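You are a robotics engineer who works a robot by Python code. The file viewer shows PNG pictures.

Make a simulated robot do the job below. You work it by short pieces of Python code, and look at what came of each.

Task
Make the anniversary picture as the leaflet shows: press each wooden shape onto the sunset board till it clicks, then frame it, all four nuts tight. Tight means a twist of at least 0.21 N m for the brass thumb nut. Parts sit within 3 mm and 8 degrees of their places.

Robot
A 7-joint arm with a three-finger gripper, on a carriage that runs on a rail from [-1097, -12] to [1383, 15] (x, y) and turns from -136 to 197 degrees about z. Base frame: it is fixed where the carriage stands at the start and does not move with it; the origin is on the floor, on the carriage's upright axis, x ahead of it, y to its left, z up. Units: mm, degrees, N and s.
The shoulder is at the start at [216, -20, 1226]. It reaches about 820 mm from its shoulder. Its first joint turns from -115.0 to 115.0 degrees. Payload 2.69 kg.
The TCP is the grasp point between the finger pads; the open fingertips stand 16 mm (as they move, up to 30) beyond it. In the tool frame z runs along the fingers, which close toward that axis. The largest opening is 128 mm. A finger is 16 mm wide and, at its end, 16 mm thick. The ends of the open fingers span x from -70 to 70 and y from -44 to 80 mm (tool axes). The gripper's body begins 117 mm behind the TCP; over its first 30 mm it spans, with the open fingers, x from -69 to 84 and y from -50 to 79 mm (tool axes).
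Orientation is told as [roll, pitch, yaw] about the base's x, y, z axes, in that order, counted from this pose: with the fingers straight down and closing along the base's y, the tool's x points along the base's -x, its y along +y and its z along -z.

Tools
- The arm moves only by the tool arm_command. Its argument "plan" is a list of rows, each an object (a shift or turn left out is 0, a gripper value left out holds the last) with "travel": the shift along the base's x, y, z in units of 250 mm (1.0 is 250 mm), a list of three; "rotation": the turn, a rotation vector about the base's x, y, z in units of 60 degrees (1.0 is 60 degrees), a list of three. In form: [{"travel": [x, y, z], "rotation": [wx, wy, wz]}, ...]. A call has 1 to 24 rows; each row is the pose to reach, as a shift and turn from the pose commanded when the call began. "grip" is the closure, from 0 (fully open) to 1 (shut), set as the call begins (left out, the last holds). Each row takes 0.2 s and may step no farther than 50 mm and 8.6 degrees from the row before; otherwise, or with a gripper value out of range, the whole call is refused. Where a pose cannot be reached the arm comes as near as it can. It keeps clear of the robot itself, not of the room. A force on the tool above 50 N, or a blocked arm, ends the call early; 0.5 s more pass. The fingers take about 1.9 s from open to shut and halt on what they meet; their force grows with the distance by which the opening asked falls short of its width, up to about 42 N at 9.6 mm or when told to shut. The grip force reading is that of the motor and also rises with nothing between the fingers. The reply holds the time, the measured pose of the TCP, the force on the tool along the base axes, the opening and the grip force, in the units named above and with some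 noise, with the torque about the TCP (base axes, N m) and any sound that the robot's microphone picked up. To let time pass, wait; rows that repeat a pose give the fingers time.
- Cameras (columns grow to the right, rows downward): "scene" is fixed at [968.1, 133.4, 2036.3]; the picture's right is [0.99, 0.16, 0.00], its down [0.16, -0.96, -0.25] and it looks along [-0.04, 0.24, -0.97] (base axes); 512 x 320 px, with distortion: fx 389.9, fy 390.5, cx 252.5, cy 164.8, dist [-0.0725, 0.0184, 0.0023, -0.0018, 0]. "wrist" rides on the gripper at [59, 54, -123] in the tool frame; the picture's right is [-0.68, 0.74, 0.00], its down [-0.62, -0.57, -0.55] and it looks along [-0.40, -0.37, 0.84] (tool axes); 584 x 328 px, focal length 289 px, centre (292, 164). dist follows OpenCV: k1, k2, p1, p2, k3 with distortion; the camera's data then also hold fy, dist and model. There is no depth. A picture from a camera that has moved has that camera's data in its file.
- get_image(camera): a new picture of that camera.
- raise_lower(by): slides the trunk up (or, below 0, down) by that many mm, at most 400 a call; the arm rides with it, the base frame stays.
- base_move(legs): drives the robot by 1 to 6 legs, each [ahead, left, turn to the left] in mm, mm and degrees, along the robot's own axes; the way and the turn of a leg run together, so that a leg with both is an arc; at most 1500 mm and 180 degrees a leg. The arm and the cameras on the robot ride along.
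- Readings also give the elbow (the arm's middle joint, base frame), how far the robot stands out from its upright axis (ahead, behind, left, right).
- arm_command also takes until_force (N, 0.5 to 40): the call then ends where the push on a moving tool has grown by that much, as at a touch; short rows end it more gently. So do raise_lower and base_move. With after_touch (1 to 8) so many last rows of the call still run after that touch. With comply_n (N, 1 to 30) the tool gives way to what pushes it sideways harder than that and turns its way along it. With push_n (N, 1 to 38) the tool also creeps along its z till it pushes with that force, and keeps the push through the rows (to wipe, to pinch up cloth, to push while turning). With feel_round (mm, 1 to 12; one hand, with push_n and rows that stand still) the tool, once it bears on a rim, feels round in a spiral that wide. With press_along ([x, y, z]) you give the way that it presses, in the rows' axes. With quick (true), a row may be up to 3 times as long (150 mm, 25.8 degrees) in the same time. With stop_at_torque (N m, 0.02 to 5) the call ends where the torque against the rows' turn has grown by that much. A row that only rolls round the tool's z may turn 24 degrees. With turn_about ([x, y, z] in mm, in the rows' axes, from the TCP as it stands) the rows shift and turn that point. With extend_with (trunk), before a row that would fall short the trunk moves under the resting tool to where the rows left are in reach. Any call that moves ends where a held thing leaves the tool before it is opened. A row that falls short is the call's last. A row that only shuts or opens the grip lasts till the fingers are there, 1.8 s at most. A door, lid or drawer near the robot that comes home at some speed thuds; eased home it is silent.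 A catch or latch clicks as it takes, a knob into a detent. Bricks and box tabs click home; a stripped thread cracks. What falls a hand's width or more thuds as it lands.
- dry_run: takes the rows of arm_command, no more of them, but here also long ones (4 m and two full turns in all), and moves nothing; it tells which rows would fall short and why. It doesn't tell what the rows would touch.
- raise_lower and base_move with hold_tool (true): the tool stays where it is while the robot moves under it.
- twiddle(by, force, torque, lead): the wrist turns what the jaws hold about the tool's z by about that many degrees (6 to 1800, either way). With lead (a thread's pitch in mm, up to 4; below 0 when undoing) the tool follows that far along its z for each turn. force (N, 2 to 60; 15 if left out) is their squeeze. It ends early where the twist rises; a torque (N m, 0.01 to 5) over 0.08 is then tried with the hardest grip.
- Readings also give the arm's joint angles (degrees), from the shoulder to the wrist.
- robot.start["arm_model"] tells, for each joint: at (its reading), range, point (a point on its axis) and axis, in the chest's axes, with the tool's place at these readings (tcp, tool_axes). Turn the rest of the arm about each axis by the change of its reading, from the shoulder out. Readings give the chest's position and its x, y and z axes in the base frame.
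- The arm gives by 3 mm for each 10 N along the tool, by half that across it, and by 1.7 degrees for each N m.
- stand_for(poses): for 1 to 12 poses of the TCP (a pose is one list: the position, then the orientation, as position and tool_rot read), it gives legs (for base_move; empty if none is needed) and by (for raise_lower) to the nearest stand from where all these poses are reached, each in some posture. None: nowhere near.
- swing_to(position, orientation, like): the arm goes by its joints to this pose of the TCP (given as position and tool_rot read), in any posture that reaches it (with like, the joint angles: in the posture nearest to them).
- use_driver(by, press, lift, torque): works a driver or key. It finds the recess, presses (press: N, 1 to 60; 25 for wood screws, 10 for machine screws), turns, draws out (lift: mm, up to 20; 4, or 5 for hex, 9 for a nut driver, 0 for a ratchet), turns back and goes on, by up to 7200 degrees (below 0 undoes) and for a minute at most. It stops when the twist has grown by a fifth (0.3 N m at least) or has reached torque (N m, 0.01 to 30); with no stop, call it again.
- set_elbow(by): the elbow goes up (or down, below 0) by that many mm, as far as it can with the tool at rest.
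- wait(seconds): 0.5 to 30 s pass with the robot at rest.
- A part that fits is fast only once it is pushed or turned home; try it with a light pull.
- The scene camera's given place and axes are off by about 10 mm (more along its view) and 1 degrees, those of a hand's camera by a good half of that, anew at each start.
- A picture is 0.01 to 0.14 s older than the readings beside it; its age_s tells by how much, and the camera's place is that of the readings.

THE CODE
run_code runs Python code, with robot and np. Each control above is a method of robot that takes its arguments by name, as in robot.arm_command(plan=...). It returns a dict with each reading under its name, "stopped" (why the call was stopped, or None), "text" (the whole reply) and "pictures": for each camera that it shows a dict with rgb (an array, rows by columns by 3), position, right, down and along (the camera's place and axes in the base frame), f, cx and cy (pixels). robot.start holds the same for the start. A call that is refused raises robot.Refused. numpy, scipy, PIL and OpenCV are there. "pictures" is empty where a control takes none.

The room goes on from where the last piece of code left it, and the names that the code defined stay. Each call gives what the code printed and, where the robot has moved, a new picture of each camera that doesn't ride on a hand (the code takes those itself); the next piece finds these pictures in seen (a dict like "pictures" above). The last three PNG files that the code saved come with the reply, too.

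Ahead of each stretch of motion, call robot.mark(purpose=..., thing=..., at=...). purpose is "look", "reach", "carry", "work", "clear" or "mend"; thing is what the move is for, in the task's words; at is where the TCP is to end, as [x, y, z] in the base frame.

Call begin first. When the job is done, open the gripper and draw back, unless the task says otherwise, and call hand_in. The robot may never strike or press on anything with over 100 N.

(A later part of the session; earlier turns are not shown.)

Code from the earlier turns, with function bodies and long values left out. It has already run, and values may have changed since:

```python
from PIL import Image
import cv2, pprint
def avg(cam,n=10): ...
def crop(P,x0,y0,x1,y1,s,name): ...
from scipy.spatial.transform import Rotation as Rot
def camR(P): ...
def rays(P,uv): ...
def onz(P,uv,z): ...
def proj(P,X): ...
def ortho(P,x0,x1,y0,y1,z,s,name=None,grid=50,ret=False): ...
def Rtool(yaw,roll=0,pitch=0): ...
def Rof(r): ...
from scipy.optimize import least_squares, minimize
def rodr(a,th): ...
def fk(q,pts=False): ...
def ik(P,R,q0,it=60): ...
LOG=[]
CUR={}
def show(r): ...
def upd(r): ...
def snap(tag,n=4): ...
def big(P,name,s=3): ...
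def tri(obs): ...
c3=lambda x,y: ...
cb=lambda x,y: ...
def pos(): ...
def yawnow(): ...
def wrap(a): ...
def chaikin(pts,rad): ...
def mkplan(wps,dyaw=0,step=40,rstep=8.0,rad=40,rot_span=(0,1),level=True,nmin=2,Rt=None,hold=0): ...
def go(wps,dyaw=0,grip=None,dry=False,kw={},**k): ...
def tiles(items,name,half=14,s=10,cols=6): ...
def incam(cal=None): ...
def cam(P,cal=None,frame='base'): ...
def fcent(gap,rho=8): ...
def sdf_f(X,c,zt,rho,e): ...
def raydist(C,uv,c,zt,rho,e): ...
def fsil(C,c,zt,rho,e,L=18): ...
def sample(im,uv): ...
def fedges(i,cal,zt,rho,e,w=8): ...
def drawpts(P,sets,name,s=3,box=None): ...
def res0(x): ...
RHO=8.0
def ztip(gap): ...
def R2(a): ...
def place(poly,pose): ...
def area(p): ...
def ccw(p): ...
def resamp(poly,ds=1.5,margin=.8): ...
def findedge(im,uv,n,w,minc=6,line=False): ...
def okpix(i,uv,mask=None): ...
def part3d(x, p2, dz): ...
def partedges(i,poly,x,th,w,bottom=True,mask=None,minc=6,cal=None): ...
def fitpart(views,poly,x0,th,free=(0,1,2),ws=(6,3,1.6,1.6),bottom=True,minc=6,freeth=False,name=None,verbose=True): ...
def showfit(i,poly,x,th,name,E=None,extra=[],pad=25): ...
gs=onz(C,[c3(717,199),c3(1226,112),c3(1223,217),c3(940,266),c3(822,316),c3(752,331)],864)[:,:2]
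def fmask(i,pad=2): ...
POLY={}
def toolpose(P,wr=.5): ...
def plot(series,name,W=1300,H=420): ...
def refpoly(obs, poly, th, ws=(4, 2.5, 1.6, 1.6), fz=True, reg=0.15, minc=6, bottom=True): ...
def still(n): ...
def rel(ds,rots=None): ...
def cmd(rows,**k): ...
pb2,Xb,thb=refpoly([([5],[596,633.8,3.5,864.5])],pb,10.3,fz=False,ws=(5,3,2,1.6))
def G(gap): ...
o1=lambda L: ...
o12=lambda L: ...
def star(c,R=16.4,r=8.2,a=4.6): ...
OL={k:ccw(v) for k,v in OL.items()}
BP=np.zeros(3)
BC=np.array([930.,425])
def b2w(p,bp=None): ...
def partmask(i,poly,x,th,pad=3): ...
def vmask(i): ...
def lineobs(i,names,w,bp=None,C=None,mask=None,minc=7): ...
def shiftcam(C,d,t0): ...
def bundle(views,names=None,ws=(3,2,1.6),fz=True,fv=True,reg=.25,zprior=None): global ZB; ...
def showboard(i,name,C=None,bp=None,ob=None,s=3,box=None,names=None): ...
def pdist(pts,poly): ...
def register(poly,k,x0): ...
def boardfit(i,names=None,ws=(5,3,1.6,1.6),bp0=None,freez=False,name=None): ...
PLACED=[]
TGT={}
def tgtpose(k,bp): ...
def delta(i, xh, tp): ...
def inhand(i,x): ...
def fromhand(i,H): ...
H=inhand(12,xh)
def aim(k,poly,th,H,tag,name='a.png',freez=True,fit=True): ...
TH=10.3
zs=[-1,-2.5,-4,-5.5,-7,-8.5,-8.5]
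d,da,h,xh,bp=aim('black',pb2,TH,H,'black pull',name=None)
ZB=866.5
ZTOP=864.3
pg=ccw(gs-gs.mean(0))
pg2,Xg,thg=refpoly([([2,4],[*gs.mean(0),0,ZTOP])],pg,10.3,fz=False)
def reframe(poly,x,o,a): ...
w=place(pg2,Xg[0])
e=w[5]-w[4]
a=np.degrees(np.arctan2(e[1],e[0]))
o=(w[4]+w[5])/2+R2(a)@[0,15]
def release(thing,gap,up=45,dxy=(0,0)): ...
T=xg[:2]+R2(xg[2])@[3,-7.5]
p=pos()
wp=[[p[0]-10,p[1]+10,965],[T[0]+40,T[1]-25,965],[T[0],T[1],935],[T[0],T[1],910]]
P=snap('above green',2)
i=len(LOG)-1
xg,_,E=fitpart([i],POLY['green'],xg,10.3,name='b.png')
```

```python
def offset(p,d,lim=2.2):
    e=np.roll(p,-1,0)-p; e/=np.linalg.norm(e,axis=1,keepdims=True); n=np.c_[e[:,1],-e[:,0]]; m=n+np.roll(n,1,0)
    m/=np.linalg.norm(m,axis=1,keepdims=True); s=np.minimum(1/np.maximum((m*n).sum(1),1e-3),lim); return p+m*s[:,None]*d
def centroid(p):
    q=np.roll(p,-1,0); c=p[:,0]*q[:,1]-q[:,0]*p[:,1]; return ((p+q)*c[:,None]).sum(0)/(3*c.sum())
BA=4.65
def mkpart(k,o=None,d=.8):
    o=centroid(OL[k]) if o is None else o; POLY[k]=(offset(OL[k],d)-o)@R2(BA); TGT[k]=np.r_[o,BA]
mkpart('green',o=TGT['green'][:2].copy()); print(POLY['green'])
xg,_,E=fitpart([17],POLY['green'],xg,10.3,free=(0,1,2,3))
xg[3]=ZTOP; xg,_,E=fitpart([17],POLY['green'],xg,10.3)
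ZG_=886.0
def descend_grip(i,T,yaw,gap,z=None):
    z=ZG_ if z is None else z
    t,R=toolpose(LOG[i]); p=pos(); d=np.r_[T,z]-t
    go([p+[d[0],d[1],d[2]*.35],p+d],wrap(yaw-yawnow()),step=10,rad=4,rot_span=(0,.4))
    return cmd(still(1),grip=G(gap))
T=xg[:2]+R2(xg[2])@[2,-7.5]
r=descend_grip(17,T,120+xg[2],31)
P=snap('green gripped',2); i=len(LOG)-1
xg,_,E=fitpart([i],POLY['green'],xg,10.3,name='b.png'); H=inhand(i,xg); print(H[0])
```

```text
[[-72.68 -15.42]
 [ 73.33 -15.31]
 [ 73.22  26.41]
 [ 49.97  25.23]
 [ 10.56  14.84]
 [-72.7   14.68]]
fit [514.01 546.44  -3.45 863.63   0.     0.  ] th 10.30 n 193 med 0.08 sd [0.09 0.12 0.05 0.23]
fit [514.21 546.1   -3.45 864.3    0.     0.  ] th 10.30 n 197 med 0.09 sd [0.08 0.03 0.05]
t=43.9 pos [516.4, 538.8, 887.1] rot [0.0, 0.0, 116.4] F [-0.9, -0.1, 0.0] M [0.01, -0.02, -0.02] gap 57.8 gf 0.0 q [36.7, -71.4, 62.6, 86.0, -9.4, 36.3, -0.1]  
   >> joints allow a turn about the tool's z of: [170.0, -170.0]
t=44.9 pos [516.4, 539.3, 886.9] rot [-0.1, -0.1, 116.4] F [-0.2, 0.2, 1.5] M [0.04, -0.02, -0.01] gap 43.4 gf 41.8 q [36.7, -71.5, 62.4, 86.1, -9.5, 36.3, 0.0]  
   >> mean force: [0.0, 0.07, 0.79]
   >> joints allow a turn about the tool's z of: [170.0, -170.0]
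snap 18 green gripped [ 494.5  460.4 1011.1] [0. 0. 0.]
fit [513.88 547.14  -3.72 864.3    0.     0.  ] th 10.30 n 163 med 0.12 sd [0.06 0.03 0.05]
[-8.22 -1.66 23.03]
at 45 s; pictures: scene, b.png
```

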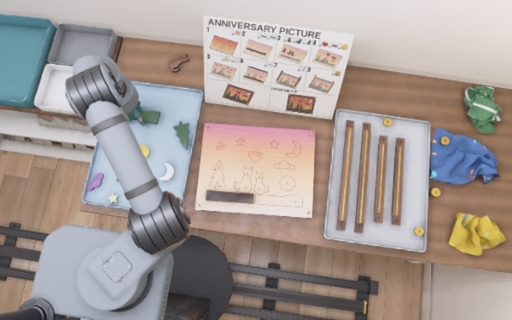

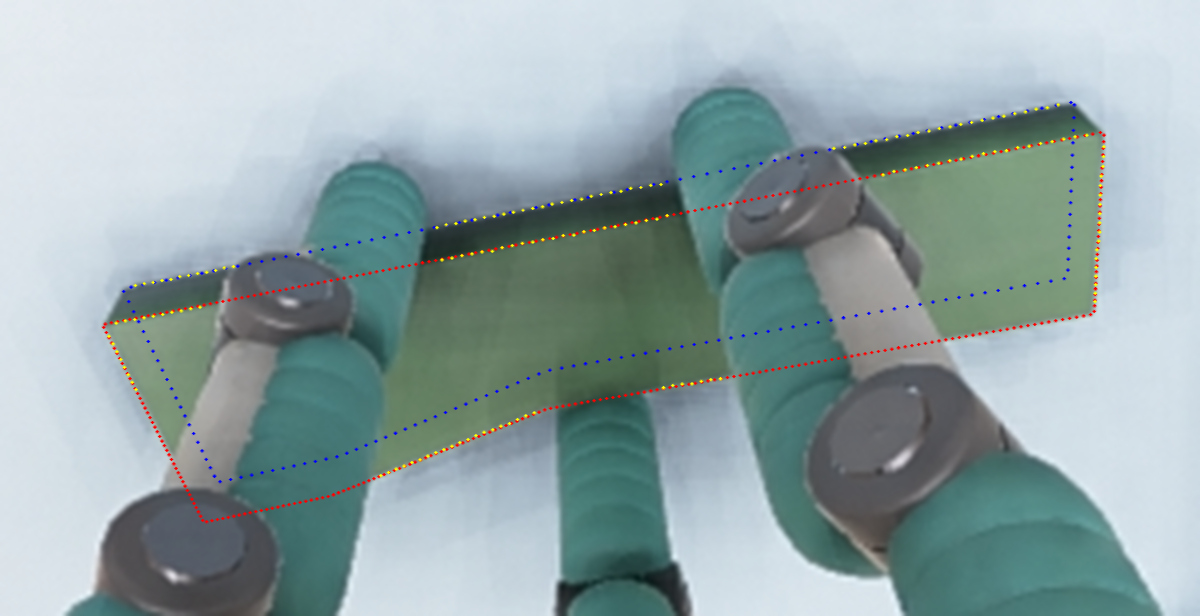

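```python
def tcpfor(k,H,h,bp=None):
    tp=tgtpose(k,BP if bp is None else bp); Rp=Rtool(0)@H[1]; a0=np.degrees(np.arctan2(Rp[1,0],Rp[0,0]))
    yaw=wrap(tp[2]-a0); off=Rtool(yaw)@H[0]
    return np.r_[tp[:2],ZB+TH+h]-off,yaw
def carry(k,thing,H,dyaw=None,zt=960,h=10,via=[],step=42,dry=False):
    T,yaw=tcpfor(k,H,h); p=pos(); dy=wrap(yaw-yawnow()) if dyaw is None else dyaw+wrap(yaw-yawnow()-dyaw)
    wp=[[p[0],p[1],zt]]+via+[[T[0],T[1],zt],T]
    L=np.linalg.norm(T[:2]-p[:2])+2*60
    ka=dict(step=step,rad=45,rot_span=(18/L,1-25/L),hold=1)
    print('to',T,yaw,dy); 
    rows=mkplan(wp,dy,**ka); txt=robot.dry_run(plan=rows[:24])['text']; print(len(rows),txt)
    if dry or 'every row' not in txt: return None
    robot.mark(purpose='carry',thing=thing,at=[T[0],T[1],T[2]-h])
    return go(wp,dy,**ka)
r=carry('green','green ground strip',H)
d,da,h,xh,bp=aim('green',POLY['green'],TH,H,'hover green')
```

```text
to [1014.86  331.22  909.83] 124.73053304841432 8.33053304841431
18 every row is in reach
t=48.9 pos [1015.7, 330.1, 910.7] rot [0.1, 0.0, 124.5] F [-0.5, 0.1, -1.2] M [-0.02, 0.02, -0.02] gap 43.4 gf 41.8 q [93.9, -58.4, 49.0, 116.5, -4.6, 16.9, -73.3]  
   >> joints allow a turn about the tool's z of: [250.0, -100.0]
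snap 19 hover green [1005.1  249.9 1034.7] [0. 0. 0.]
fit [1011.82  337.63    4.42  887.81   -0.21    0.09] th 10.30 n 166 med 0.28 sd [0.07 0.05 0.06]
board [-0.65 -0.08 -0.12] dz -1.15 n 243 med 0.11 sd [0.07 0.09 0.04 0.1 ]
AIM d [-1.1   1.03] da 0.11 height 9.86 tilt [-0.21  0.09]
at 49 s; pictures: scene, a.png
```

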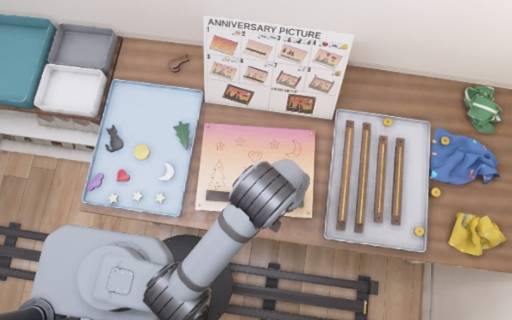

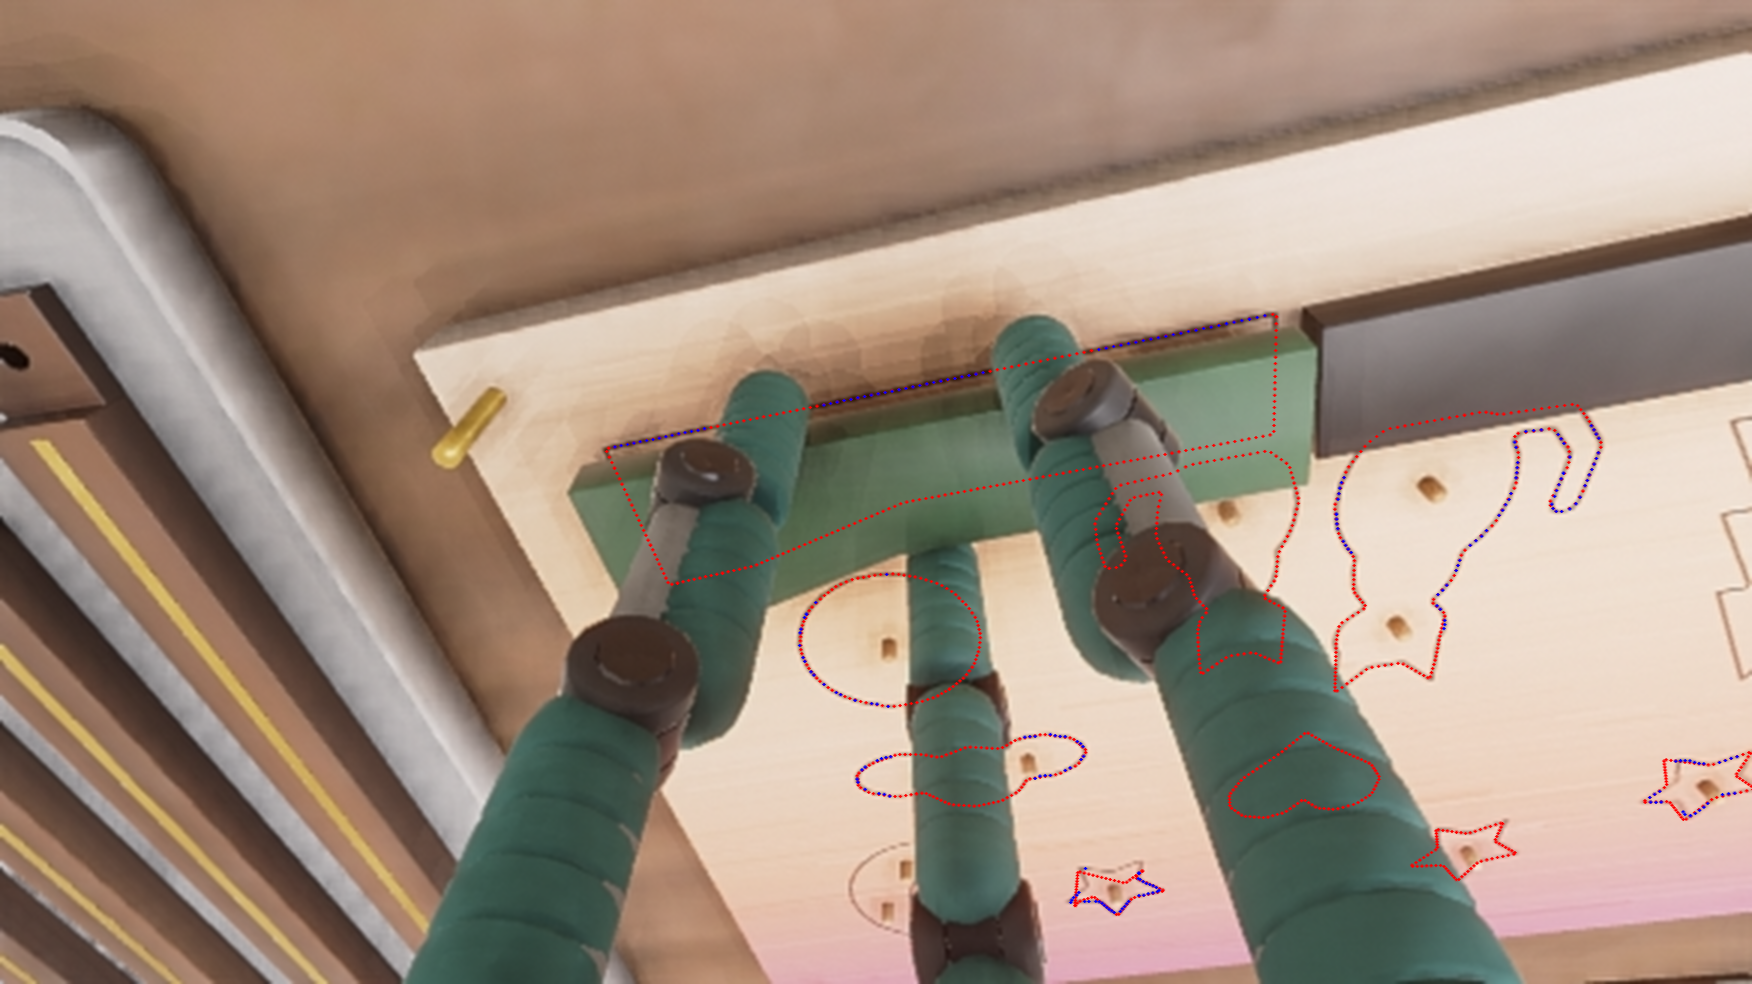

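```python
i=19
x4,_,_=fitpart([i],POLY['green'],xh,TH,free=(0,1,2,3),ws=(2.5,1.6,1.6)); print(inhand(i,x4)[0], delta(i,x4,tgtpose('green',bp)))
x6,_,_=fitpart([i],POLY['green'],xh,TH,free=(0,1,2,3,4,5),ws=(2.5,1.6,1.6))
x4b,_,_=fitpart([18],POLY['green'],xg,TH,free=(0,1,2,3),ws=(2.5,1.6,1.6)); print(inhand(18,x4b)[0])
print(tgtpose('black',bp),ZB+1.15)
xk,_,_=fitpart([i],POLY['black'],np.r_[tgtpose('black',bp),ZB+1.15+TH],TH,free=(0,1,2),ws=(3,1.6,1.6),name='b.png')
xk,tk,_=fitpart([i],POLY['black'],xk,TH,free=(0,1,2,3),ws=(3,1.6,1.6),freeth=True)
for j in (15,16):
    bpj,dzj=boardfit(j,freez=True,names=['green','sun','heart','bcat','rcat'])
    xk,tk,_=fitpart([j],POLY['black'],np.r_[tgtpose('black',bpj),ZB-dzj+TH],TH,free=(0,1,2,3),ws=(3,1.6,1.6),freeth=True); print(xk[:3]-tgtpose('black',bpj),xk[3]-(ZB-dzj),inhand(j,xk)[0])
```

```text
fit [1011.8   337.7     4.42  887.71   -0.21    0.09] th 10.30 n 166 med 0.28 sd [0.07 0.1  0.06 0.15]
[-8.3  -1.57 23.13] (array([-1.08,  0.97]), np.float64(0.10978797305276089))
fit [1011.71  337.68    4.5   887.67   -1.46   -0.06] th 10.30 n 164 med 0.18 sd [0.42 0.1  0.39 0.2  0.29 0.7 ]
fit [513.86 547.22  -3.71 864.16   0.     0.  ] th 10.30 n 163 med 0.12 sd [0.07 0.09 0.05 0.15]
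[-8.3  -1.67 23.17]
[861.41 325.89   4.68] 867.65
fit [862.01 326.17   4.99 877.95   0.     0.  ] th 10.30 n 170 med 0.14 sd [0.08 0.06 0.09]
fit [861.93 326.32   4.96 877.8    0.     0.  ] th 10.67 n 169 med 0.09 sd [0.2  0.23 0.08 0.39 0.15]
board [-1.32  0.16  0.03] dz -0.27 n 374 med 0.08 sd [0.07 0.08 0.04 0.08]
fit [861.22 326.68   5.07 876.74   0.     0.  ] th 10.27 n 160 med 0.14 sd [0.07 0.1  0.06 0.14 0.17]
[0.22 0.74 0.24] 9.970319711575712 [-7.12 -3.43 21.28]
board [-1.29  0.16  0.04] dz -0.43 n 373 med 0.08 sd [0.07 0.08 0.04 0.08]
fit [861.25 326.75   5.07 876.77   0.     0.  ] th 10.29 n 160 med 0.16 sd [0.07 0.1  0.06 0.14 0.17]
[0.2  0.82 0.23] 9.838368360860045 [-7.13 -3.42 21.27]
at 49 s; pictures: b.png
```

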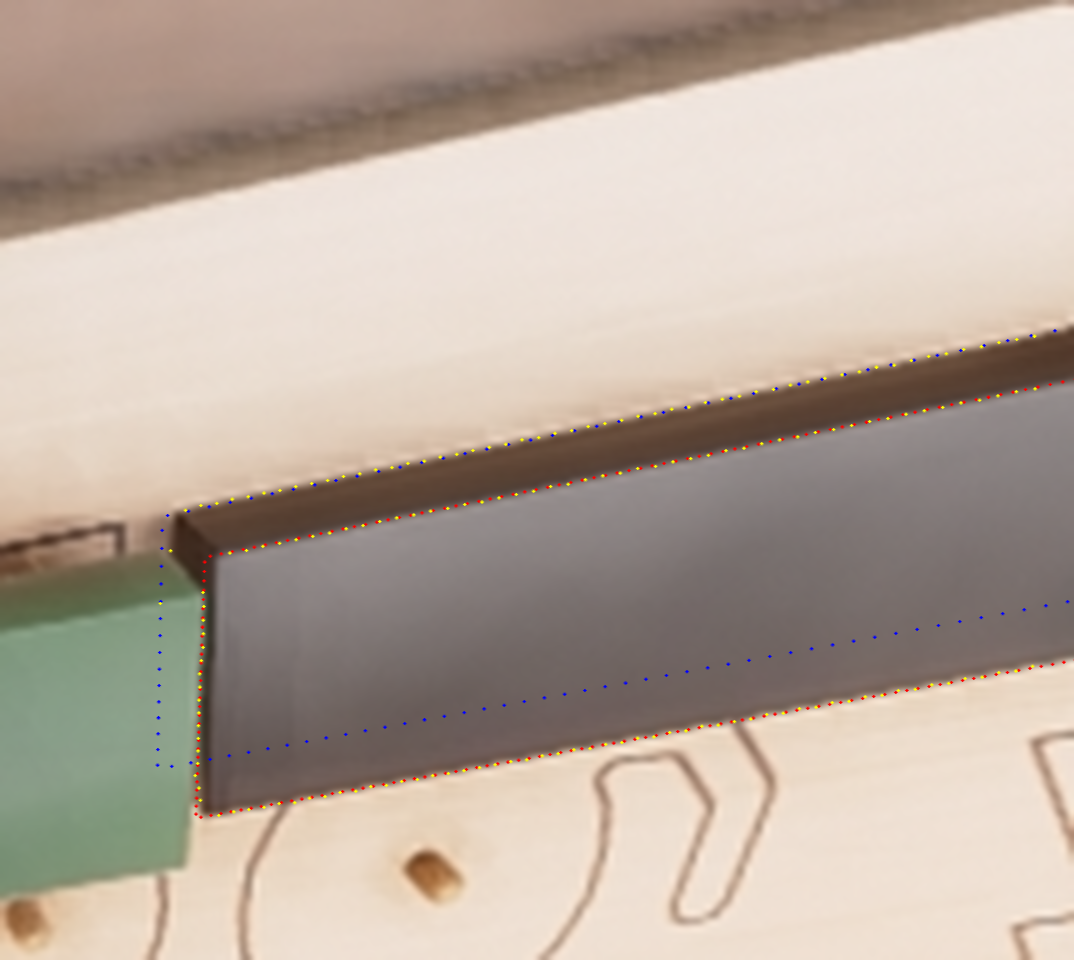

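```python
def press(thing,d,da,h,over=3.5,st=1.8):
    p=pos(); robot.mark(purpose='work',thing=thing+' (press till it clicks)',at=[p[0]+d[0],p[1]+d[1],p[2]-h])
    z1=max(h-7,0.5); zs=[-z1*.5,-z1]+list(np.linspace(-z1,-(h+over),int(np.ceil((h+over-z1)/st))+1)[1:]); zs+=[zs[-1]]
    f=[.8]+[1]*(len(zs)-1)
    return cmd(rel([[d[0]*a,d[1]*a,z] for z,a in zip(zs,f)],[[0,0,da*a] for a in f]))
def pull(F=3.5):
    up=(CUR['contact_force'][2]+F)*.31
    return cmd(rel([[0,0,z] for z in (up*.5,up,up,up)]))
r=press('green ground strip',d,da,h)
if 'snap' in r['text']: r=pull()
d,da,h,xh,bp=aim('green',POLY['green'],TH,H,'green pressed')
```

```text
t=50.8 pos [1015.2, 330.7, 900.6] rot [-0.1, 0.0, 124.4] F [2.0, -1.0, 11.2] M [0.05, 0.03, -0.06] gap 43.4 gf 42.2 q [93.8, -58.5, 50.8, 116.2, -3.8, 15.0, -72.8]  
   >> joints allow a turn about the tool's z of: [250.0, -100.0]
   >> heard: snap
t=51.7 pos [1015.2, 330.7, 900.6] rot [-0.1, 0.0, 124.4] F [2.0, 0.6, -3.3] M [0.08, -0.05, -0.1] gap 43.4 gf 42.4 q [93.8, -58.6, 50.6, 116.5, -3.8, 14.9, -72.6]  
   >> mean force: [2.38, 0.16, -1.81]
   >> joints allow a turn about the tool's z of: [250.0, -100.0]
snap 20 green pressed [1002.3  250.4 1025.3] [0. 0. 0.]
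fit [1010.5   338.64    4.32  878.29   -0.01   -0.07] th 10.30 n 166 med 0.17 sd [0.08 0.04 0.05]
board [-0.92 -0.39 -0.09] dz -1.14 n 182 med 0.16 sd [0.08 0.14 0.05 0.1 ]
AIM d [ 0.   -0.24] da 0.23 height 0.36 tilt [-0.01 -0.07]
at 52 s; pictures: scene, a.png
```

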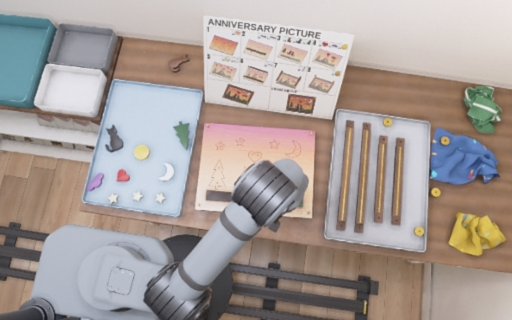

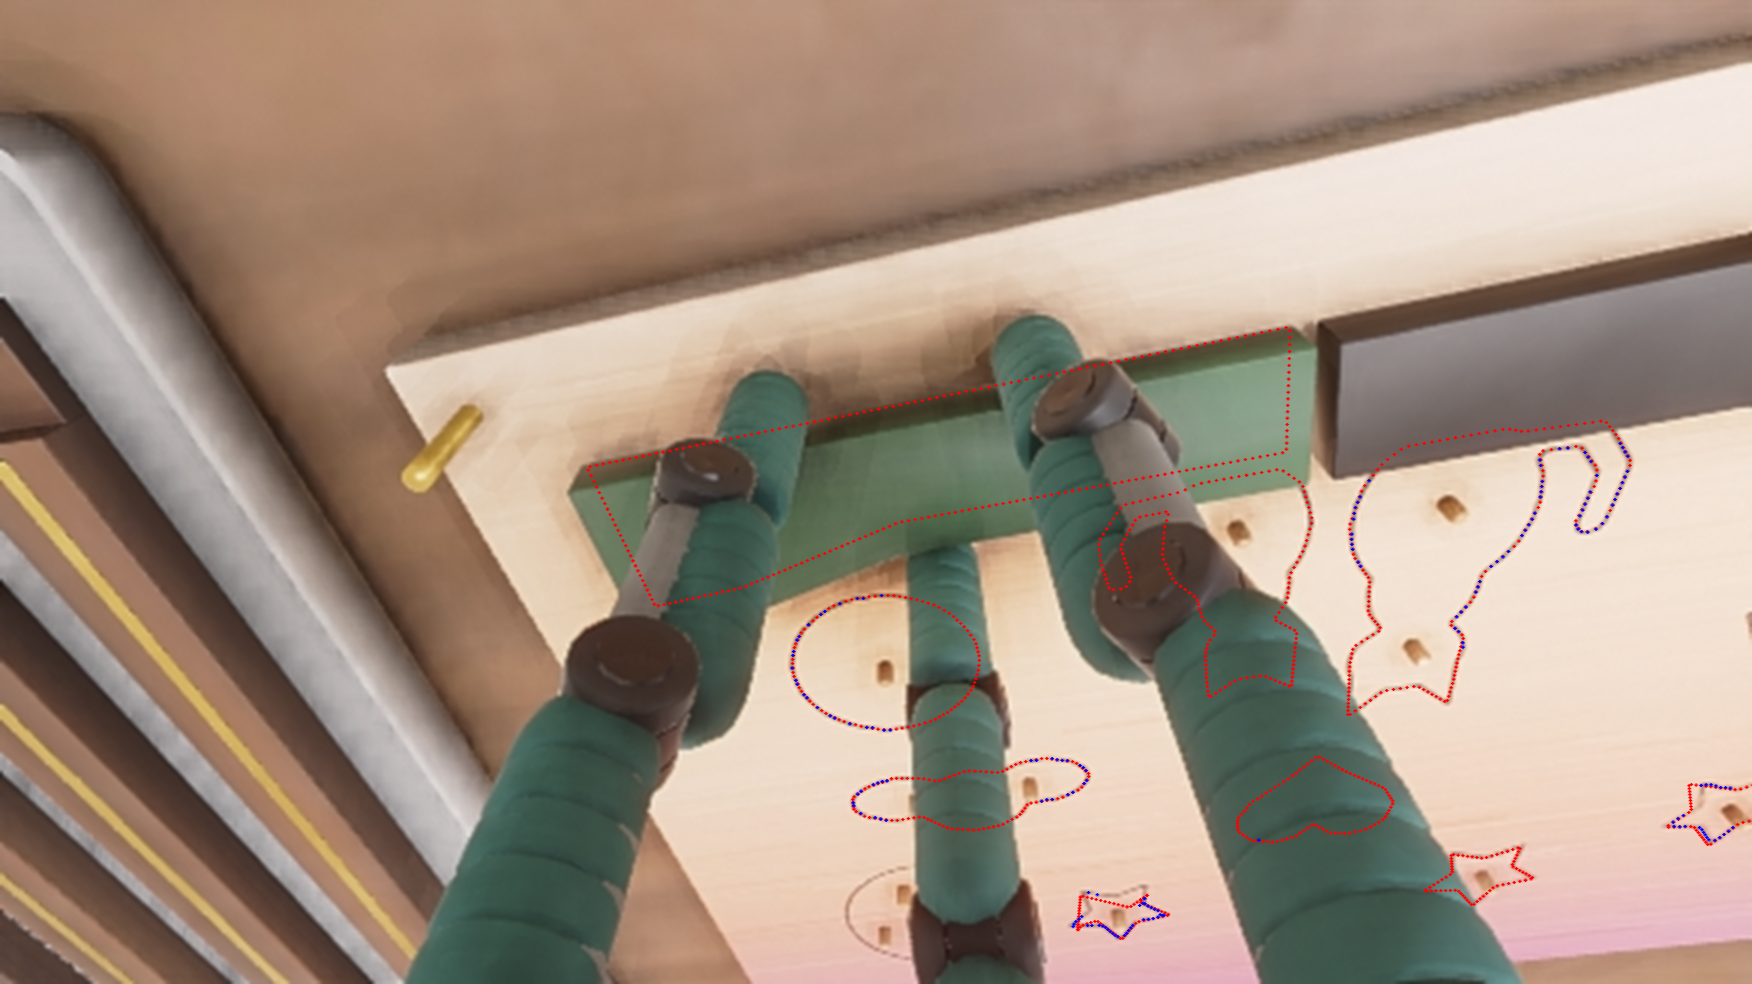

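```python
PLACED.append('green')
def mosaic(views,x0,x1,y0,y1,s,name,grid=10):
    acc=0;ws=0
    for i in views:
        C=dict(VC[i]); m=cv2.GaussianBlur((~vmask(i)).astype(np.float32),(0,0),1.5); m[:3]=0;m[-3:]=0;m[:,:3]=0;m[:,-3:]=0
        g=C['rgb'][...,1:].mean(2); bg=cv2.medianBlur(np.clip(g,0,255).astype(np.uint8),9).astype(np.float32)+1
        C['rgb']=np.stack([np.clip(200+ (g/bg-1)*500,0,255)]*2+[(m>.95)*255.],-1)
        raw,_=ortho(C,x0,x1,y0,y1,ZB,s,ret=True,grid=0)
        xs=x0+np.arange(raw.shape[1])/s; ys=y1-np.arange(raw.shape[0])/s; X,Y=np.meshgrid(xs,ys)
        d2=(X-C['position'][0])**2+(Y-C['position'][1])**2+(ZB-C['position'][2])**2
        w=(raw[...,2]>250)*(1e5/d2)**2; acc=acc+w*raw[...,0]; ws=ws+w
    im=np.where(ws>0,acc/np.maximum(ws,1e-9),128); o=np.stack([im]*3,-1).astype(np.uint8)
    for x in np.arange(np.ceil(x0/grid)*grid,x1,grid): c=int(round((x-x0)*s)); cv2.line(o,(c,0),(c,8),(255,0,0)); cv2.putText(o,'%d'%x,(c+2,18),0,.35,(255,0,0))
    for y in np.arange(np.ceil(y0/grid)*grid,y1,grid): c=int(round((y1-y)*s)); cv2.line(o,(0,c),(8,c),(255,0,0)); cv2.putText(o,'%d'%y,(10,c),0,.35,(255,0,0))
    for k in OL:
        for u,v in resamp(OL[k],3,0)[0]: cv2.circle(o,(int((u-x0)*s*16),int((y1-v)*s*16)),14,(255,0,0),-1,cv2.LINE_AA,4)
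    Image.fromarray(o).save(name)
VC={}
def boardcam(i,names=None):
    keep=list(PLACED); PLACED[:]=LOG[i].get('placed',[]); bp,dz=boardfit(i,names=names,freez=True); PLACED[:]=keep
    C=cam(i); R=Rot.from_euler('z',-bp[2],degrees=True).as_matrix(); D=dict(C)
    D['position']=R@(C['position']-np.r_[BC+bp[:2],0])+np.r_[BC,dz]
    for k in ('right','down','along'): D[k]=R@C[k]
    VC[i]=D; return D
for i in (1,12,13,14,15,19,20): boardcam(i,['black','green','sun','heart','bcat','rcat','cloud'])
mosaic([1,12,13,14,15,19,20],770,1080,330,550,5,'a.png')
ortho(cam(2),620,720,440,560,ZTOP,8,'b.png',grid=10)
ortho(cam(12),600,720,260,440,ZTOP,6,'c.png',grid=10)
```

```text
board [ 0.14 -0.35 -0.03] dz 0.06 n 703 med 0.05 sd [0.17 0.09 0.03 0.24]
board [-0.99  0.22  0.01] dz -0.84 n 589 med 0.08 sd [0.06 0.06 0.02 0.12]
board [ 0.75 -0.28 -0.01] dz -0.08 n 439 med 0.06 sd [0.07 0.06 0.02 0.08]
board [-0.52  0.63 -0.04] dz -0.30 n 384 med 0.08 sd [0.07 0.08 0.03 0.08]
board [-1.32  0.16  0.03] dz -0.27 n 374 med 0.08 sd [0.07 0.08 0.04 0.08]
board [-0.66 -0.05 -0.14] dz -1.13 n 180 med 0.08 sd [0.09 0.1  0.04 0.13]
board [-0.91 -0.32 -0.14] dz -1.12 n 121 med 0.13 sd [0.09 0.13 0.06 0.12]
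at 52 s; pictures: a.png, b.png, c.png
```

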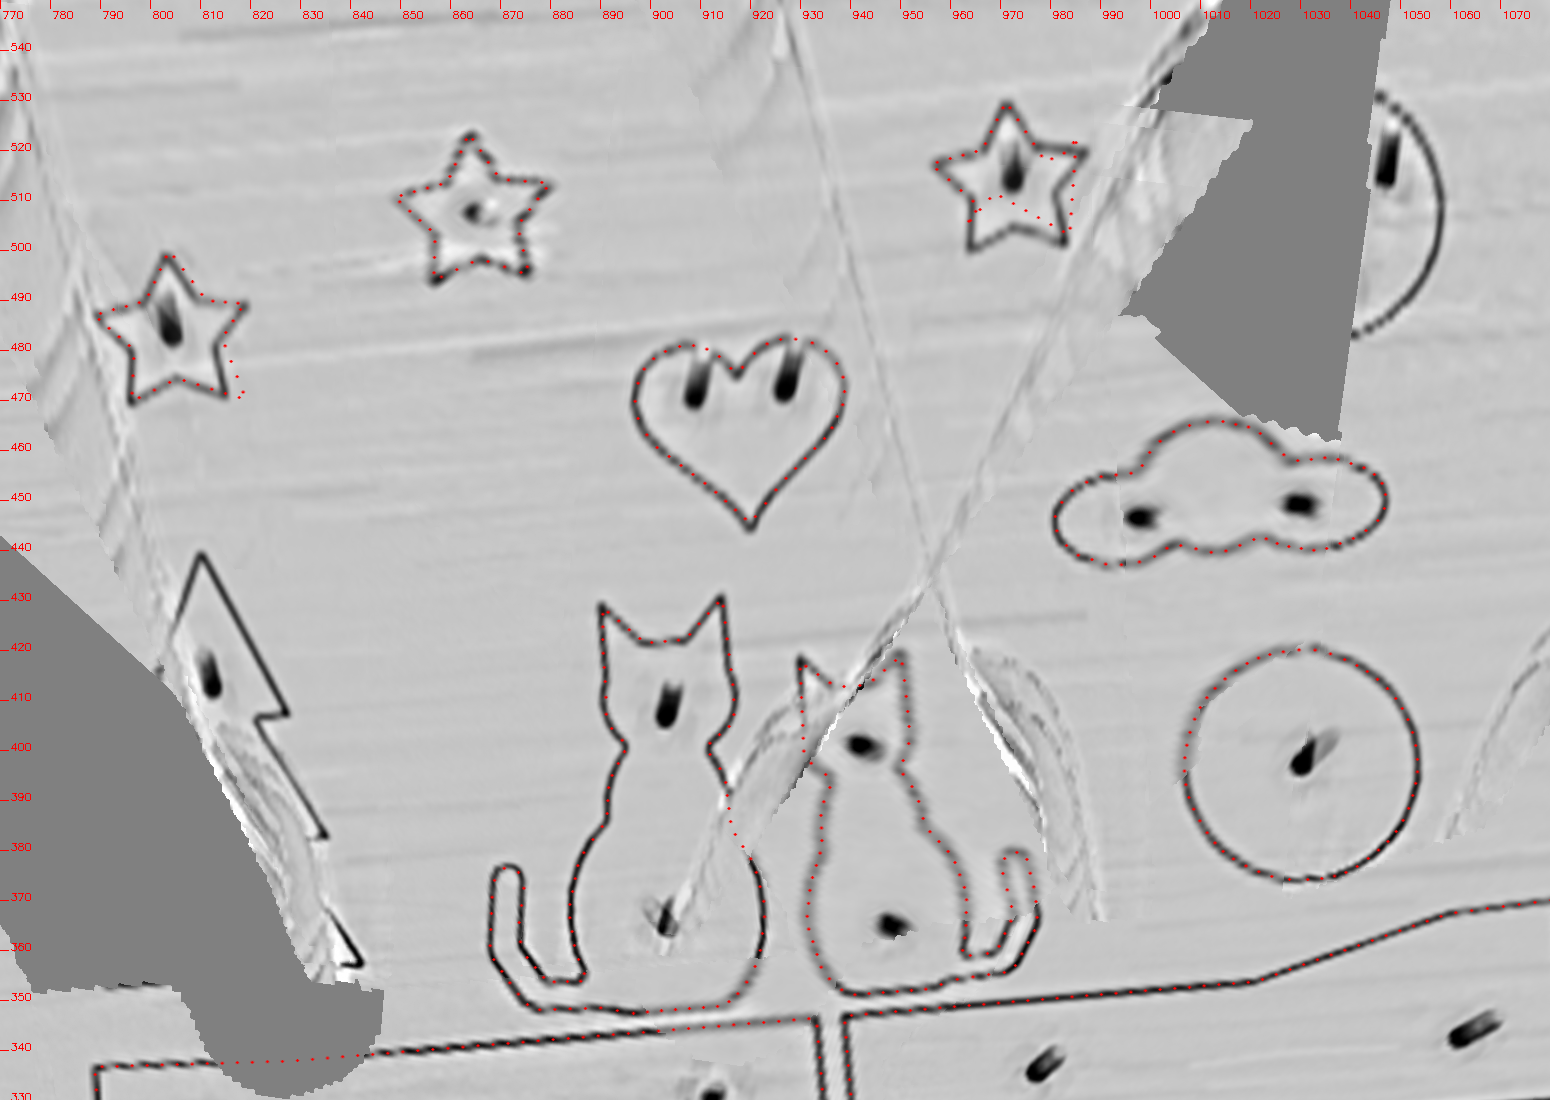

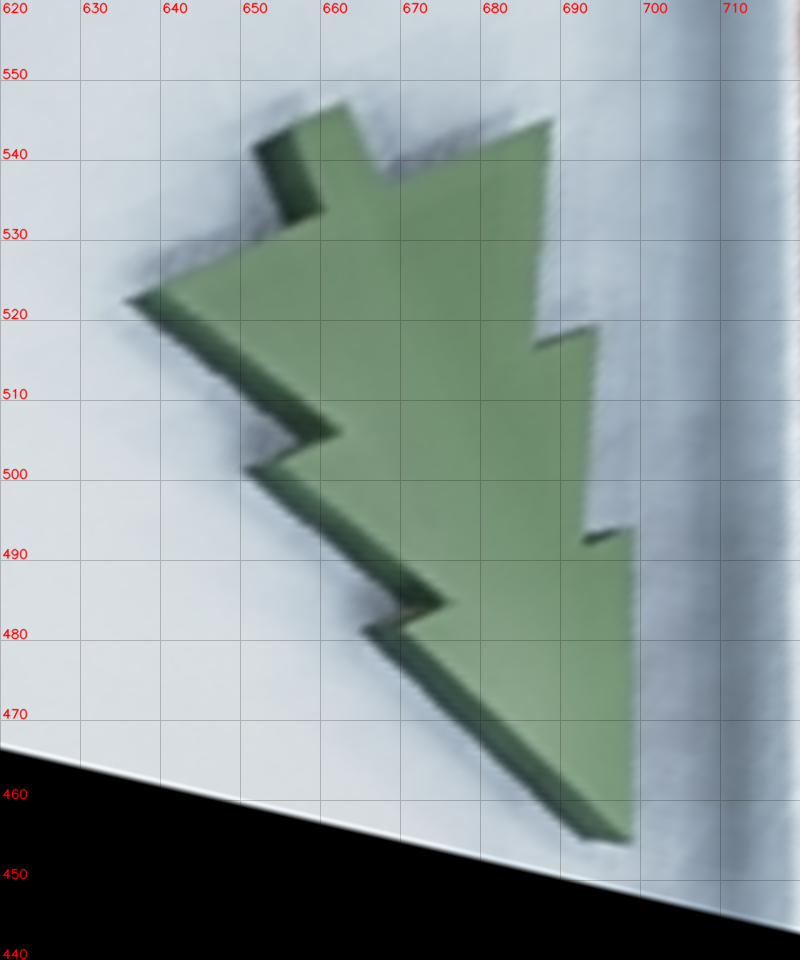

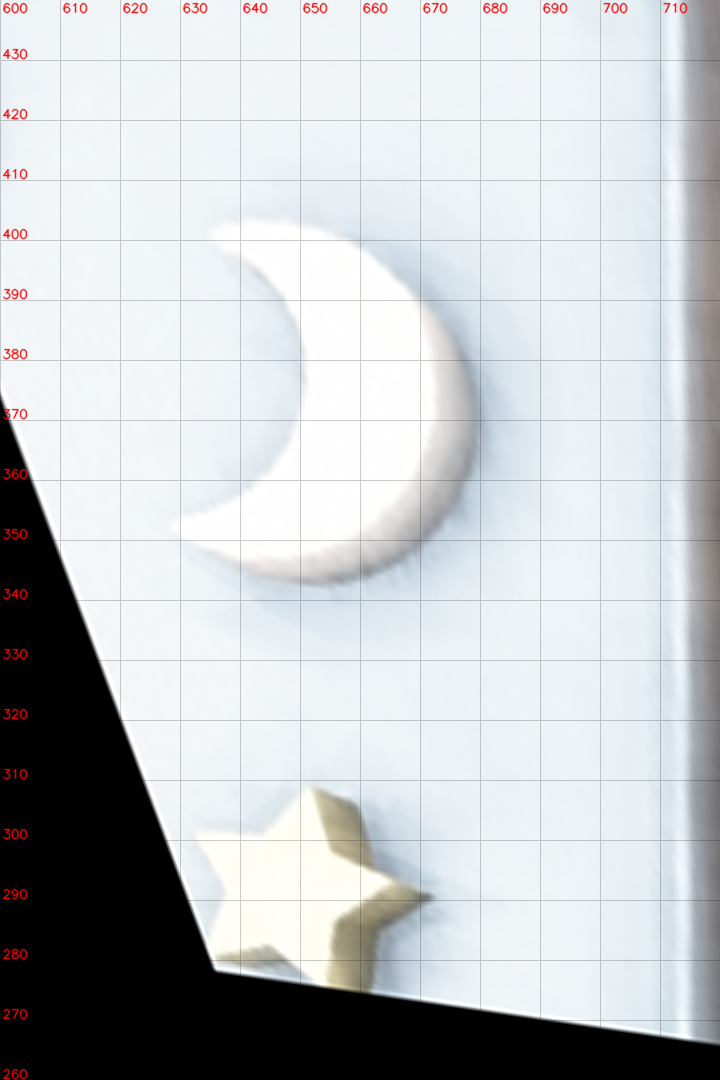

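```python
hl=np.array([(15.1,-34.1),(8.04,-34.3),(20.6,-59.3),(12.6,-59.5),(25.8,-85.2),(3.1,-85.2),(3.1,-96.3)])
tl=np.vstack([[0,0],hl,(hl*[-1,1])[::-1]]); OL['tree']=ccw(tl@R2(BA).T+[810.2,439.6])
def refoutline(k,views,ws=(2.5,1.6,1.6),par=None,p0=None,reg=.3):
    O0=OL[k].copy(); y=O0.ravel().copy() if par is None else np.array(p0,float)
    f=(lambda y:y.reshape(-1,2)) if par is None else par
    OL[k]=f(y)
    for w in ws:
        ob=[(VC[i],e) for i in views if k not in LOG[i].get('placed',()) for e in lineobs(i,[k],w,np.zeros(3),VC[i],vmask(i))]
        def res(y):
            pl=f(y); out=[]
            for C,e in ob:
                j=e['ix'][:,0].astype(int); t=e['ix'][:,1:2]; p=pl[j]*(1-t)+pl[(j+1)%len(pl)]*t
                out.append(((proj(C,np.c_[p,np.full(len(p),ZB)])-e['uv'])*e['nn']).sum(1))
            if par is None: out.append(reg*(pl-O0).ravel())
            return np.concatenate(out)
        s=least_squares(res,y,loss='soft_l1',f_scale=.4); y=s.x; OL[k]=f(y)
    print(k,'n',len(s.fun),'med %.2f'%np.median(np.abs(s.fun)),y if par else '')
    return y
VV=[1,12,13,14,15,19,20]
SP={}
for k,c in (('star1',(804.3,483)),('star2',(865,507.4)),('star3',(972.3,513.2))):
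    SP[k]=refoutline(k,VV,par=lambda y:star(y[:2],y[2],y[3],y[4]),p0=[*c,16.4,8.4,BA])
def treepar(y):
    h=np.array([(y[3],-y[4]),(y[5],-y[4]),(y[6],-y[7]),(y[8],-y[7]),(y[9],-y[10]),(3.1,-y[10]),(3.1,-96.3)])
    return ccw(np.vstack([[0,0],h,(h*[-1,1])[::-1]])@R2(y[2]).T+y[:2])
refoutline('tree',VV,par=treepar,p0=[810.2,439.6,BA,15.1,34.2,8.04,20.6,59.4,12.6,25.8,85.2])
for k in ('bcat','rcat','heart','cloud'): refoutline(k,VV)
SP['sun']=refoutline('sun',VV,par=lambda y:np.array([[y[0]+y[2]*np.cos(a),y[1]+y[2]*np.sin(a)] for a in np.linspace(0,2*np.pi,40,endpoint=False)]),p0=[1030.3,397.2,23.5])
for k in ('bcat','rcat','tree','heart','cloud','sun','star1','star2','star3'): mkpart(k)
xt,_,_=fitpart([2],POLY['tree'],[675,509,204,ZTOP],TH,name='b.png')
for j in (4,17): fitpart([j],POLY['tree'],xt,TH,ws=(3,1.6,1.6))
mosaic(VV,770,1080,330,550,5,'a.png')
```

```text
star1 n 281 med 0.13 [804.4  483.02  16.19   8.66   4.52]
star2 n 50 med 0.07 [864.86 507.07  16.06   8.75   5.01]
star3 n 252 med 0.08 [972.4  513.52  16.18   8.73   4.67]
tree n 327 med 0.14 [810.07 439.76   4.49  14.86  33.92   7.84  20.63  58.9   15.3   25.03  85.02]
bcat n 627 med 0.06 
rcat n 282 med 0.05 
heart n 300 med 0.07 
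cloud n 166 med 0.04 
sun n 410 med 0.09 [1030.18  397.07   23.18]
fit [676.5  507.1  203.43 864.3    0.     0.  ] th 10.30 n 201 med 0.15 sd [0.06 0.07 0.1 ]
fit [678.07 508.11 205.94 864.3    0.     0.  ] th 10.30 n 97 med 0.50 sd [0.19 0.1  0.3 ]
fit [676.13 506.6  203.43 864.3    0.     0.  ] th 10.30 n 189 med 0.23 sd [0.08 0.08 0.11]
at 52 s; pictures: b.png, a.png
```

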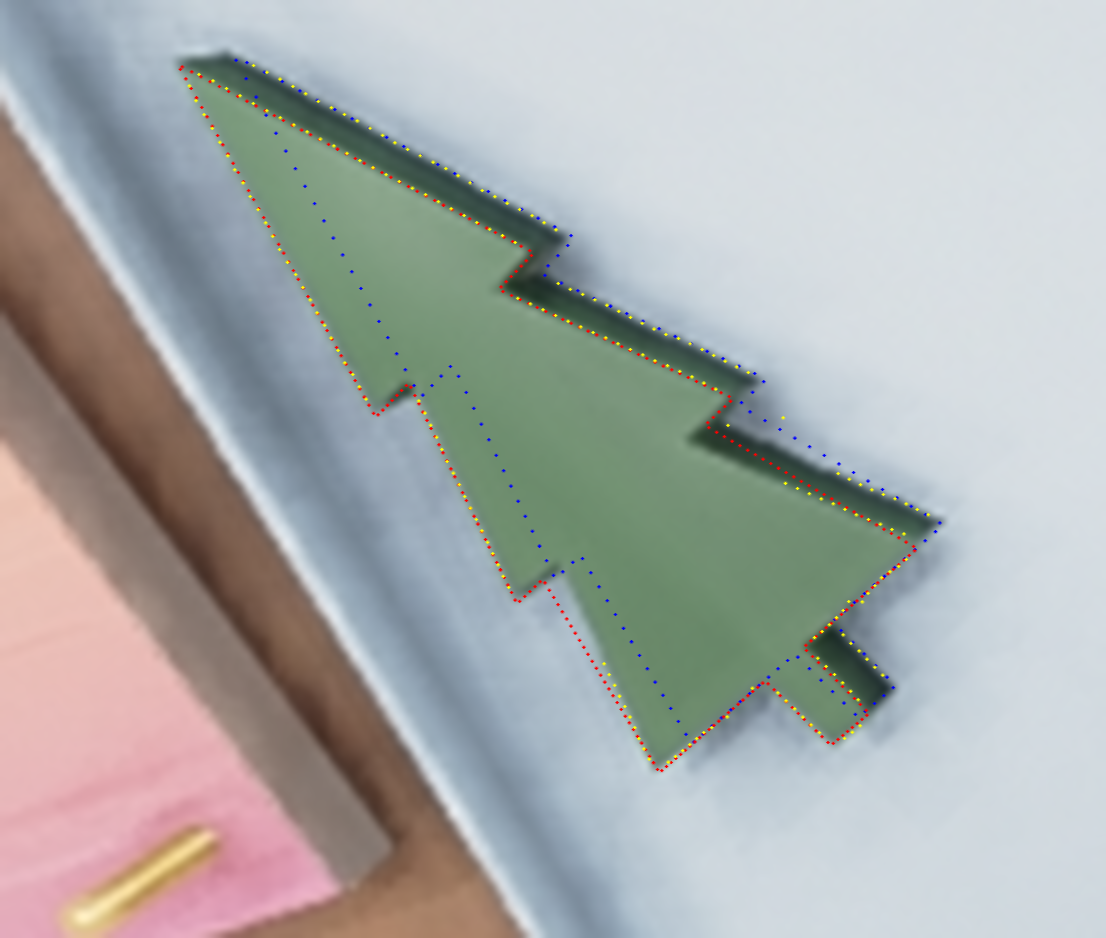

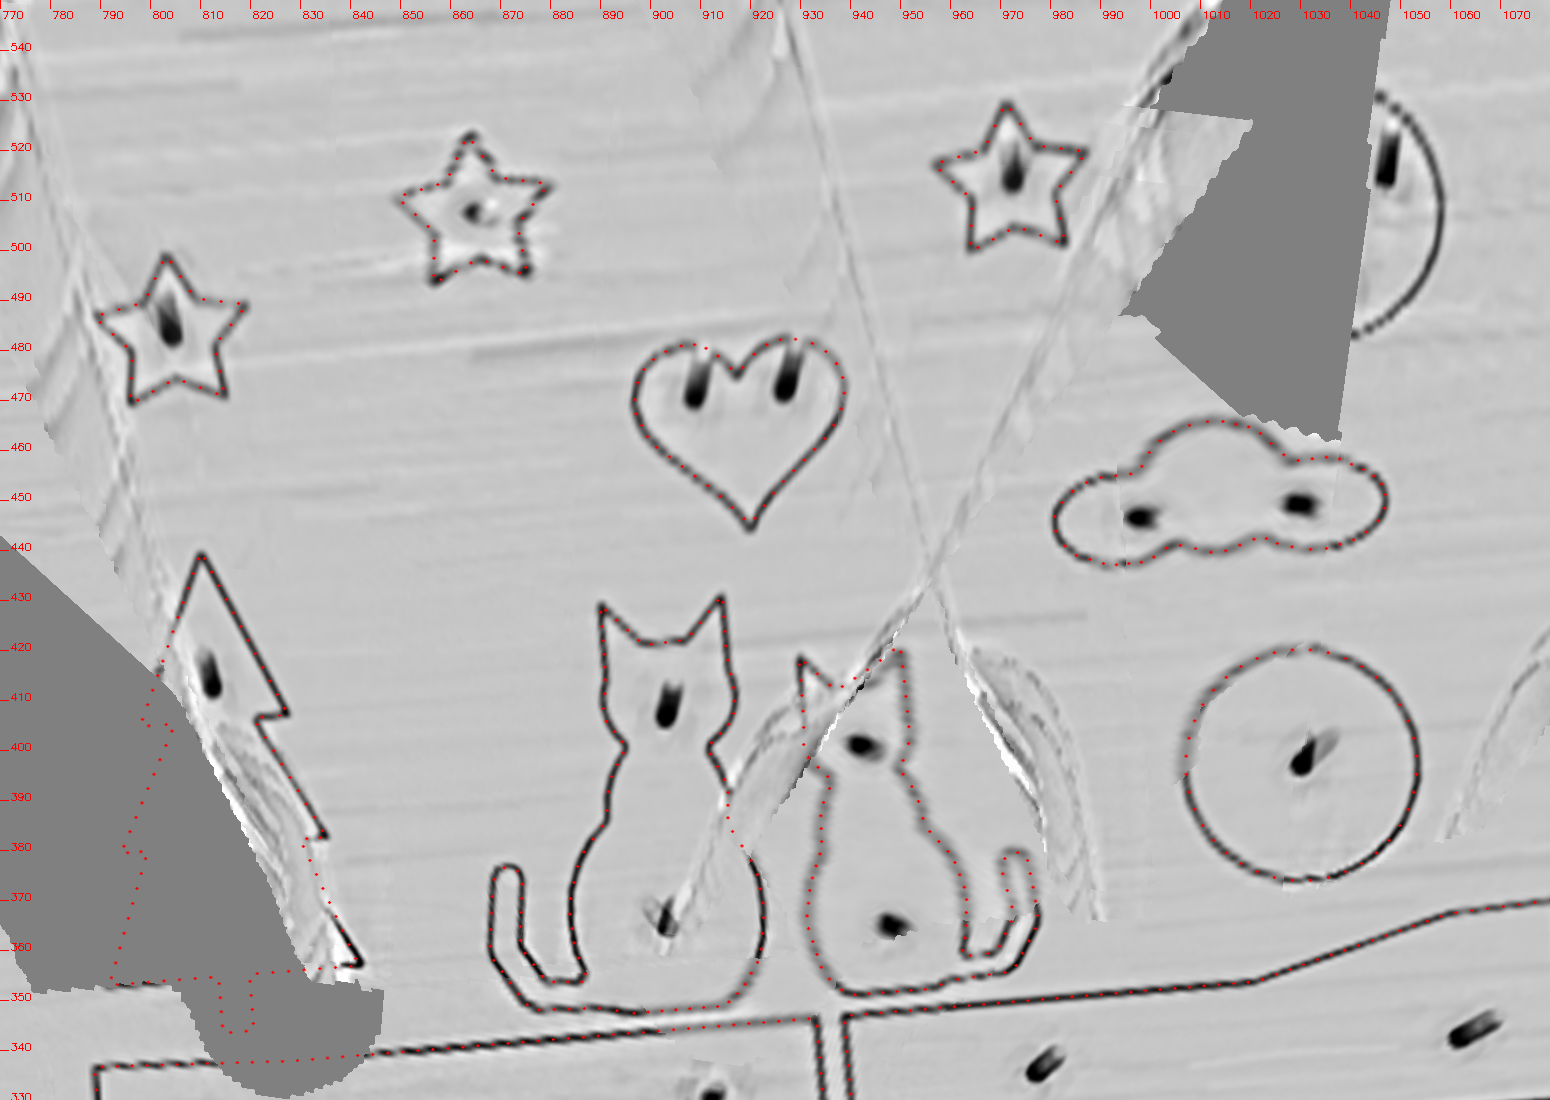

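```python
OL['tree']=treepar([810.07,439.8,4.55,14.9,33.95,7.85,20.6,58.9,12.4,25.8,85.1]); mkpart('tree')
xt,_,_=fitpart([2],POLY['tree'],xt,TH,ws=(3,1.6,1.6))
from scipy.optimize import fsolve
def closer(poly,c,phi,rho=RHO):
    # radius of each finger's centre at first touch, closing from outside
    dense=DENSE(poly); out=[]
    for a in np.radians(phi+np.array([0,120,240])):
        d=np.array([np.cos(a),np.sin(a)]); q=dense-c; u=q@d; v=q@[-d[1],d[0]]; m=np.abs(v)<rho
        out.append((u[m]+np.sqrt(rho**2-v[m]**2)).max() if m.any() else 0)
    return np.array(out)
_dc={}
def DENSE(poly):
    k=poly.tobytes()
    if k not in _dc: _dc[k]=np.vstack([resamp(poly,.25,0)[0],poly])
    return _dc[k]
def fpos(c,phi,r): return c+r*np.c_[np.cos(np.radians(phi+np.array([0,120,240]))),np.sin(np.radians(phi+np.array([0,120,240])))]
def needmu(poly,F,rho=RHO):
    # least friction for which the three contacts can balance
    from scipy.optimize import linprog
    dense=DENSE(poly); cons=[]
    for f in F:
        dd=np.linalg.norm(dense-f,axis=1); near=dense[dd<dd.min()+.12]; an=np.arctan2(*(near-f).T[::-1]); a0=an[0]; an=a0+np.angle(np.exp(1j*(an-a0)))
        if an.max()-an.min()>.5: cons.append([near[an.argmin()],near[an.argmax()]])
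        else: cons.append([dense[dd.argmin()]])
    c0=F.mean(0)
    for mu in (0.02,.1,.2,.3,.4,.5,.6,.8,1.0):
        W=[];own=[]
        for j,(f,cs) in enumerate(zip(F,cons)):
            for p in cs:
                n=(p-f)/np.linalg.norm(p-f); t=np.array([-n[1],n[0]])
                for s in (-1,1):
                    g=n+s*mu*t; W.append([g[0],g[1],((p-c0)[0]*g[1]-(p-c0)[1]*g[0])/20]); own.append(j)
        W=np.array(W).T; own=np.array(own)
        r=linprog(np.zeros(W.shape[1]),A_eq=np.vstack([W,np.ones(W.shape[1])]),b_eq=[0,0,0,1],A_ub=[-(own==j).astype(float) for j in range(3)],b_ub=[-.15]*3)
        if r.status==0: return mu
    return 9
def grasps(k,nb,step=3,span=25):
    poly=POLY[k]; out=[]
    others=[(place(POLY[q],TGT[q])-TGT[k][:2])@R2(BA) for q in nb]
    for phi in np.arange(0,120,step):
        sols=[]
        for c0 in [(x,y) for x in np.linspace(-span,span,3)*.5 for y in np.linspace(-span,span,6)]:
            s=least_squares(lambda c:np.diff(closer(poly,c,phi)),np.array(c0)+.01,diff_step=None,max_nfev=25)
            r=closer(poly,s.x,phi)
            if np.ptp(r)<.05 and r.min()>10 and not any(np.linalg.norm(s.x-q)<1.5 for q in sols):
                sols.append(s.x); F=fpos(s.x,phi,r[0])
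                cl=min([pdist(F,o).min() for o in others]+[99])-RHO
                out.append((phi,s.x[0],s.x[1],r[0],cl,needmu(poly,F)))
    return np.array(out)
GR={}
for k,nb in (('bcat',['black','green','rcat']),('rcat',['black','green','bcat']),('tree',['black','bcat'])):
    g=grasps(k,nb); GR[k]=g; print(k); g=g[(g[:,5]<=.4)]; print(g[np.lexsort((g[:,0],np.round(g[:,2]/12)))])
```

```text
fit [676.57 506.96 203.36 864.3    0.     0.  ] th 10.30 n 223 med 0.17 sd [0.06 0.07 0.09]
bcat
[[  9.     0.24 -14.01  29.35 -13.33   0.2 ]
 [ 12.     0.48 -13.9   29.21 -13.59   0.2 ]
 [ 15.     0.77 -13.61  29.07 -13.59   0.1 ]
 [ 18.     1.05 -13.32  29.   -13.59   0.1 ]
 [ 21.     1.18 -13.1   28.95 -13.59   0.1 ]
 [ 63.    12.93  17.2   29.54  -6.45   0.2 ]
 [ 81.    -2.86   9.44  41.63  -9.01   0.3 ]
 [ 60.    11.9   25.86  28.85  -1.54   0.1 ]
 [ 60.    10.91  32.52  26.98   1.06   0.3 ]
 [ 66.     8.44  36.35  24.44  -0.26   0.2 ]
 [ 69.     7.82  35.8   24.29  -0.53   0.2 ]
 [ 72.     6.97  34.77  24.06  -0.5    0.2 ]]
rcat
[[ 42.    -0.63 -11.91  25.46 -13.62   0.1 ]
 [ 45.    -0.43 -12.12  25.56 -13.63   0.2 ]
 [ 48.    -0.25 -12.28  25.71 -13.56   0.2 ]
 [ 51.    -0.11 -12.26  25.85 -13.22   0.2 ]
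 [ 93.     4.65  14.39  35.34  -7.54   0.4 ]
 [ 96.     3.32  11.67  36.11  -8.97   0.4 ]
 [ 99.     2.18   9.3   36.66  -8.71   0.3 ]
 [102.     1.49   8.14  36.63  -7.72   0.1 ]
 [117.   -11.32  13.    26.7   -8.92   0.2 ]
 [  0.    -9.69  25.13  24.56  -2.3    0.2 ]]
tree
[[ 12.    -1.8  -13.66  32.09  -6.04   0.4 ]
 [ 18.    -1.5  -16.8   32.78 -10.56   0.4 ]
 [ 21.    -0.97 -17.21  33.04 -11.44   0.2 ]
 [ 24.    -0.47 -17.16  33.16 -11.64   0.02]
 [ 27.    -0.15 -17.03  33.16 -11.54   0.02]
 [ 30.    -0.03 -17.02  33.13 -11.46   0.02]
 [ 33.     0.11 -17.04  33.16 -11.38   0.02]
 [ 36.     0.44 -17.18  33.16 -11.28   0.1 ]
 [ 39.     0.95 -17.2   33.03 -10.85   0.2 ]
 [ 42.     1.47 -16.76  32.76  -9.74   0.4 ]
 [ 48.     1.72 -13.46  32.06  -4.87   0.4 ]]
at 52 s; pictures: none, as the robot has not moved
```

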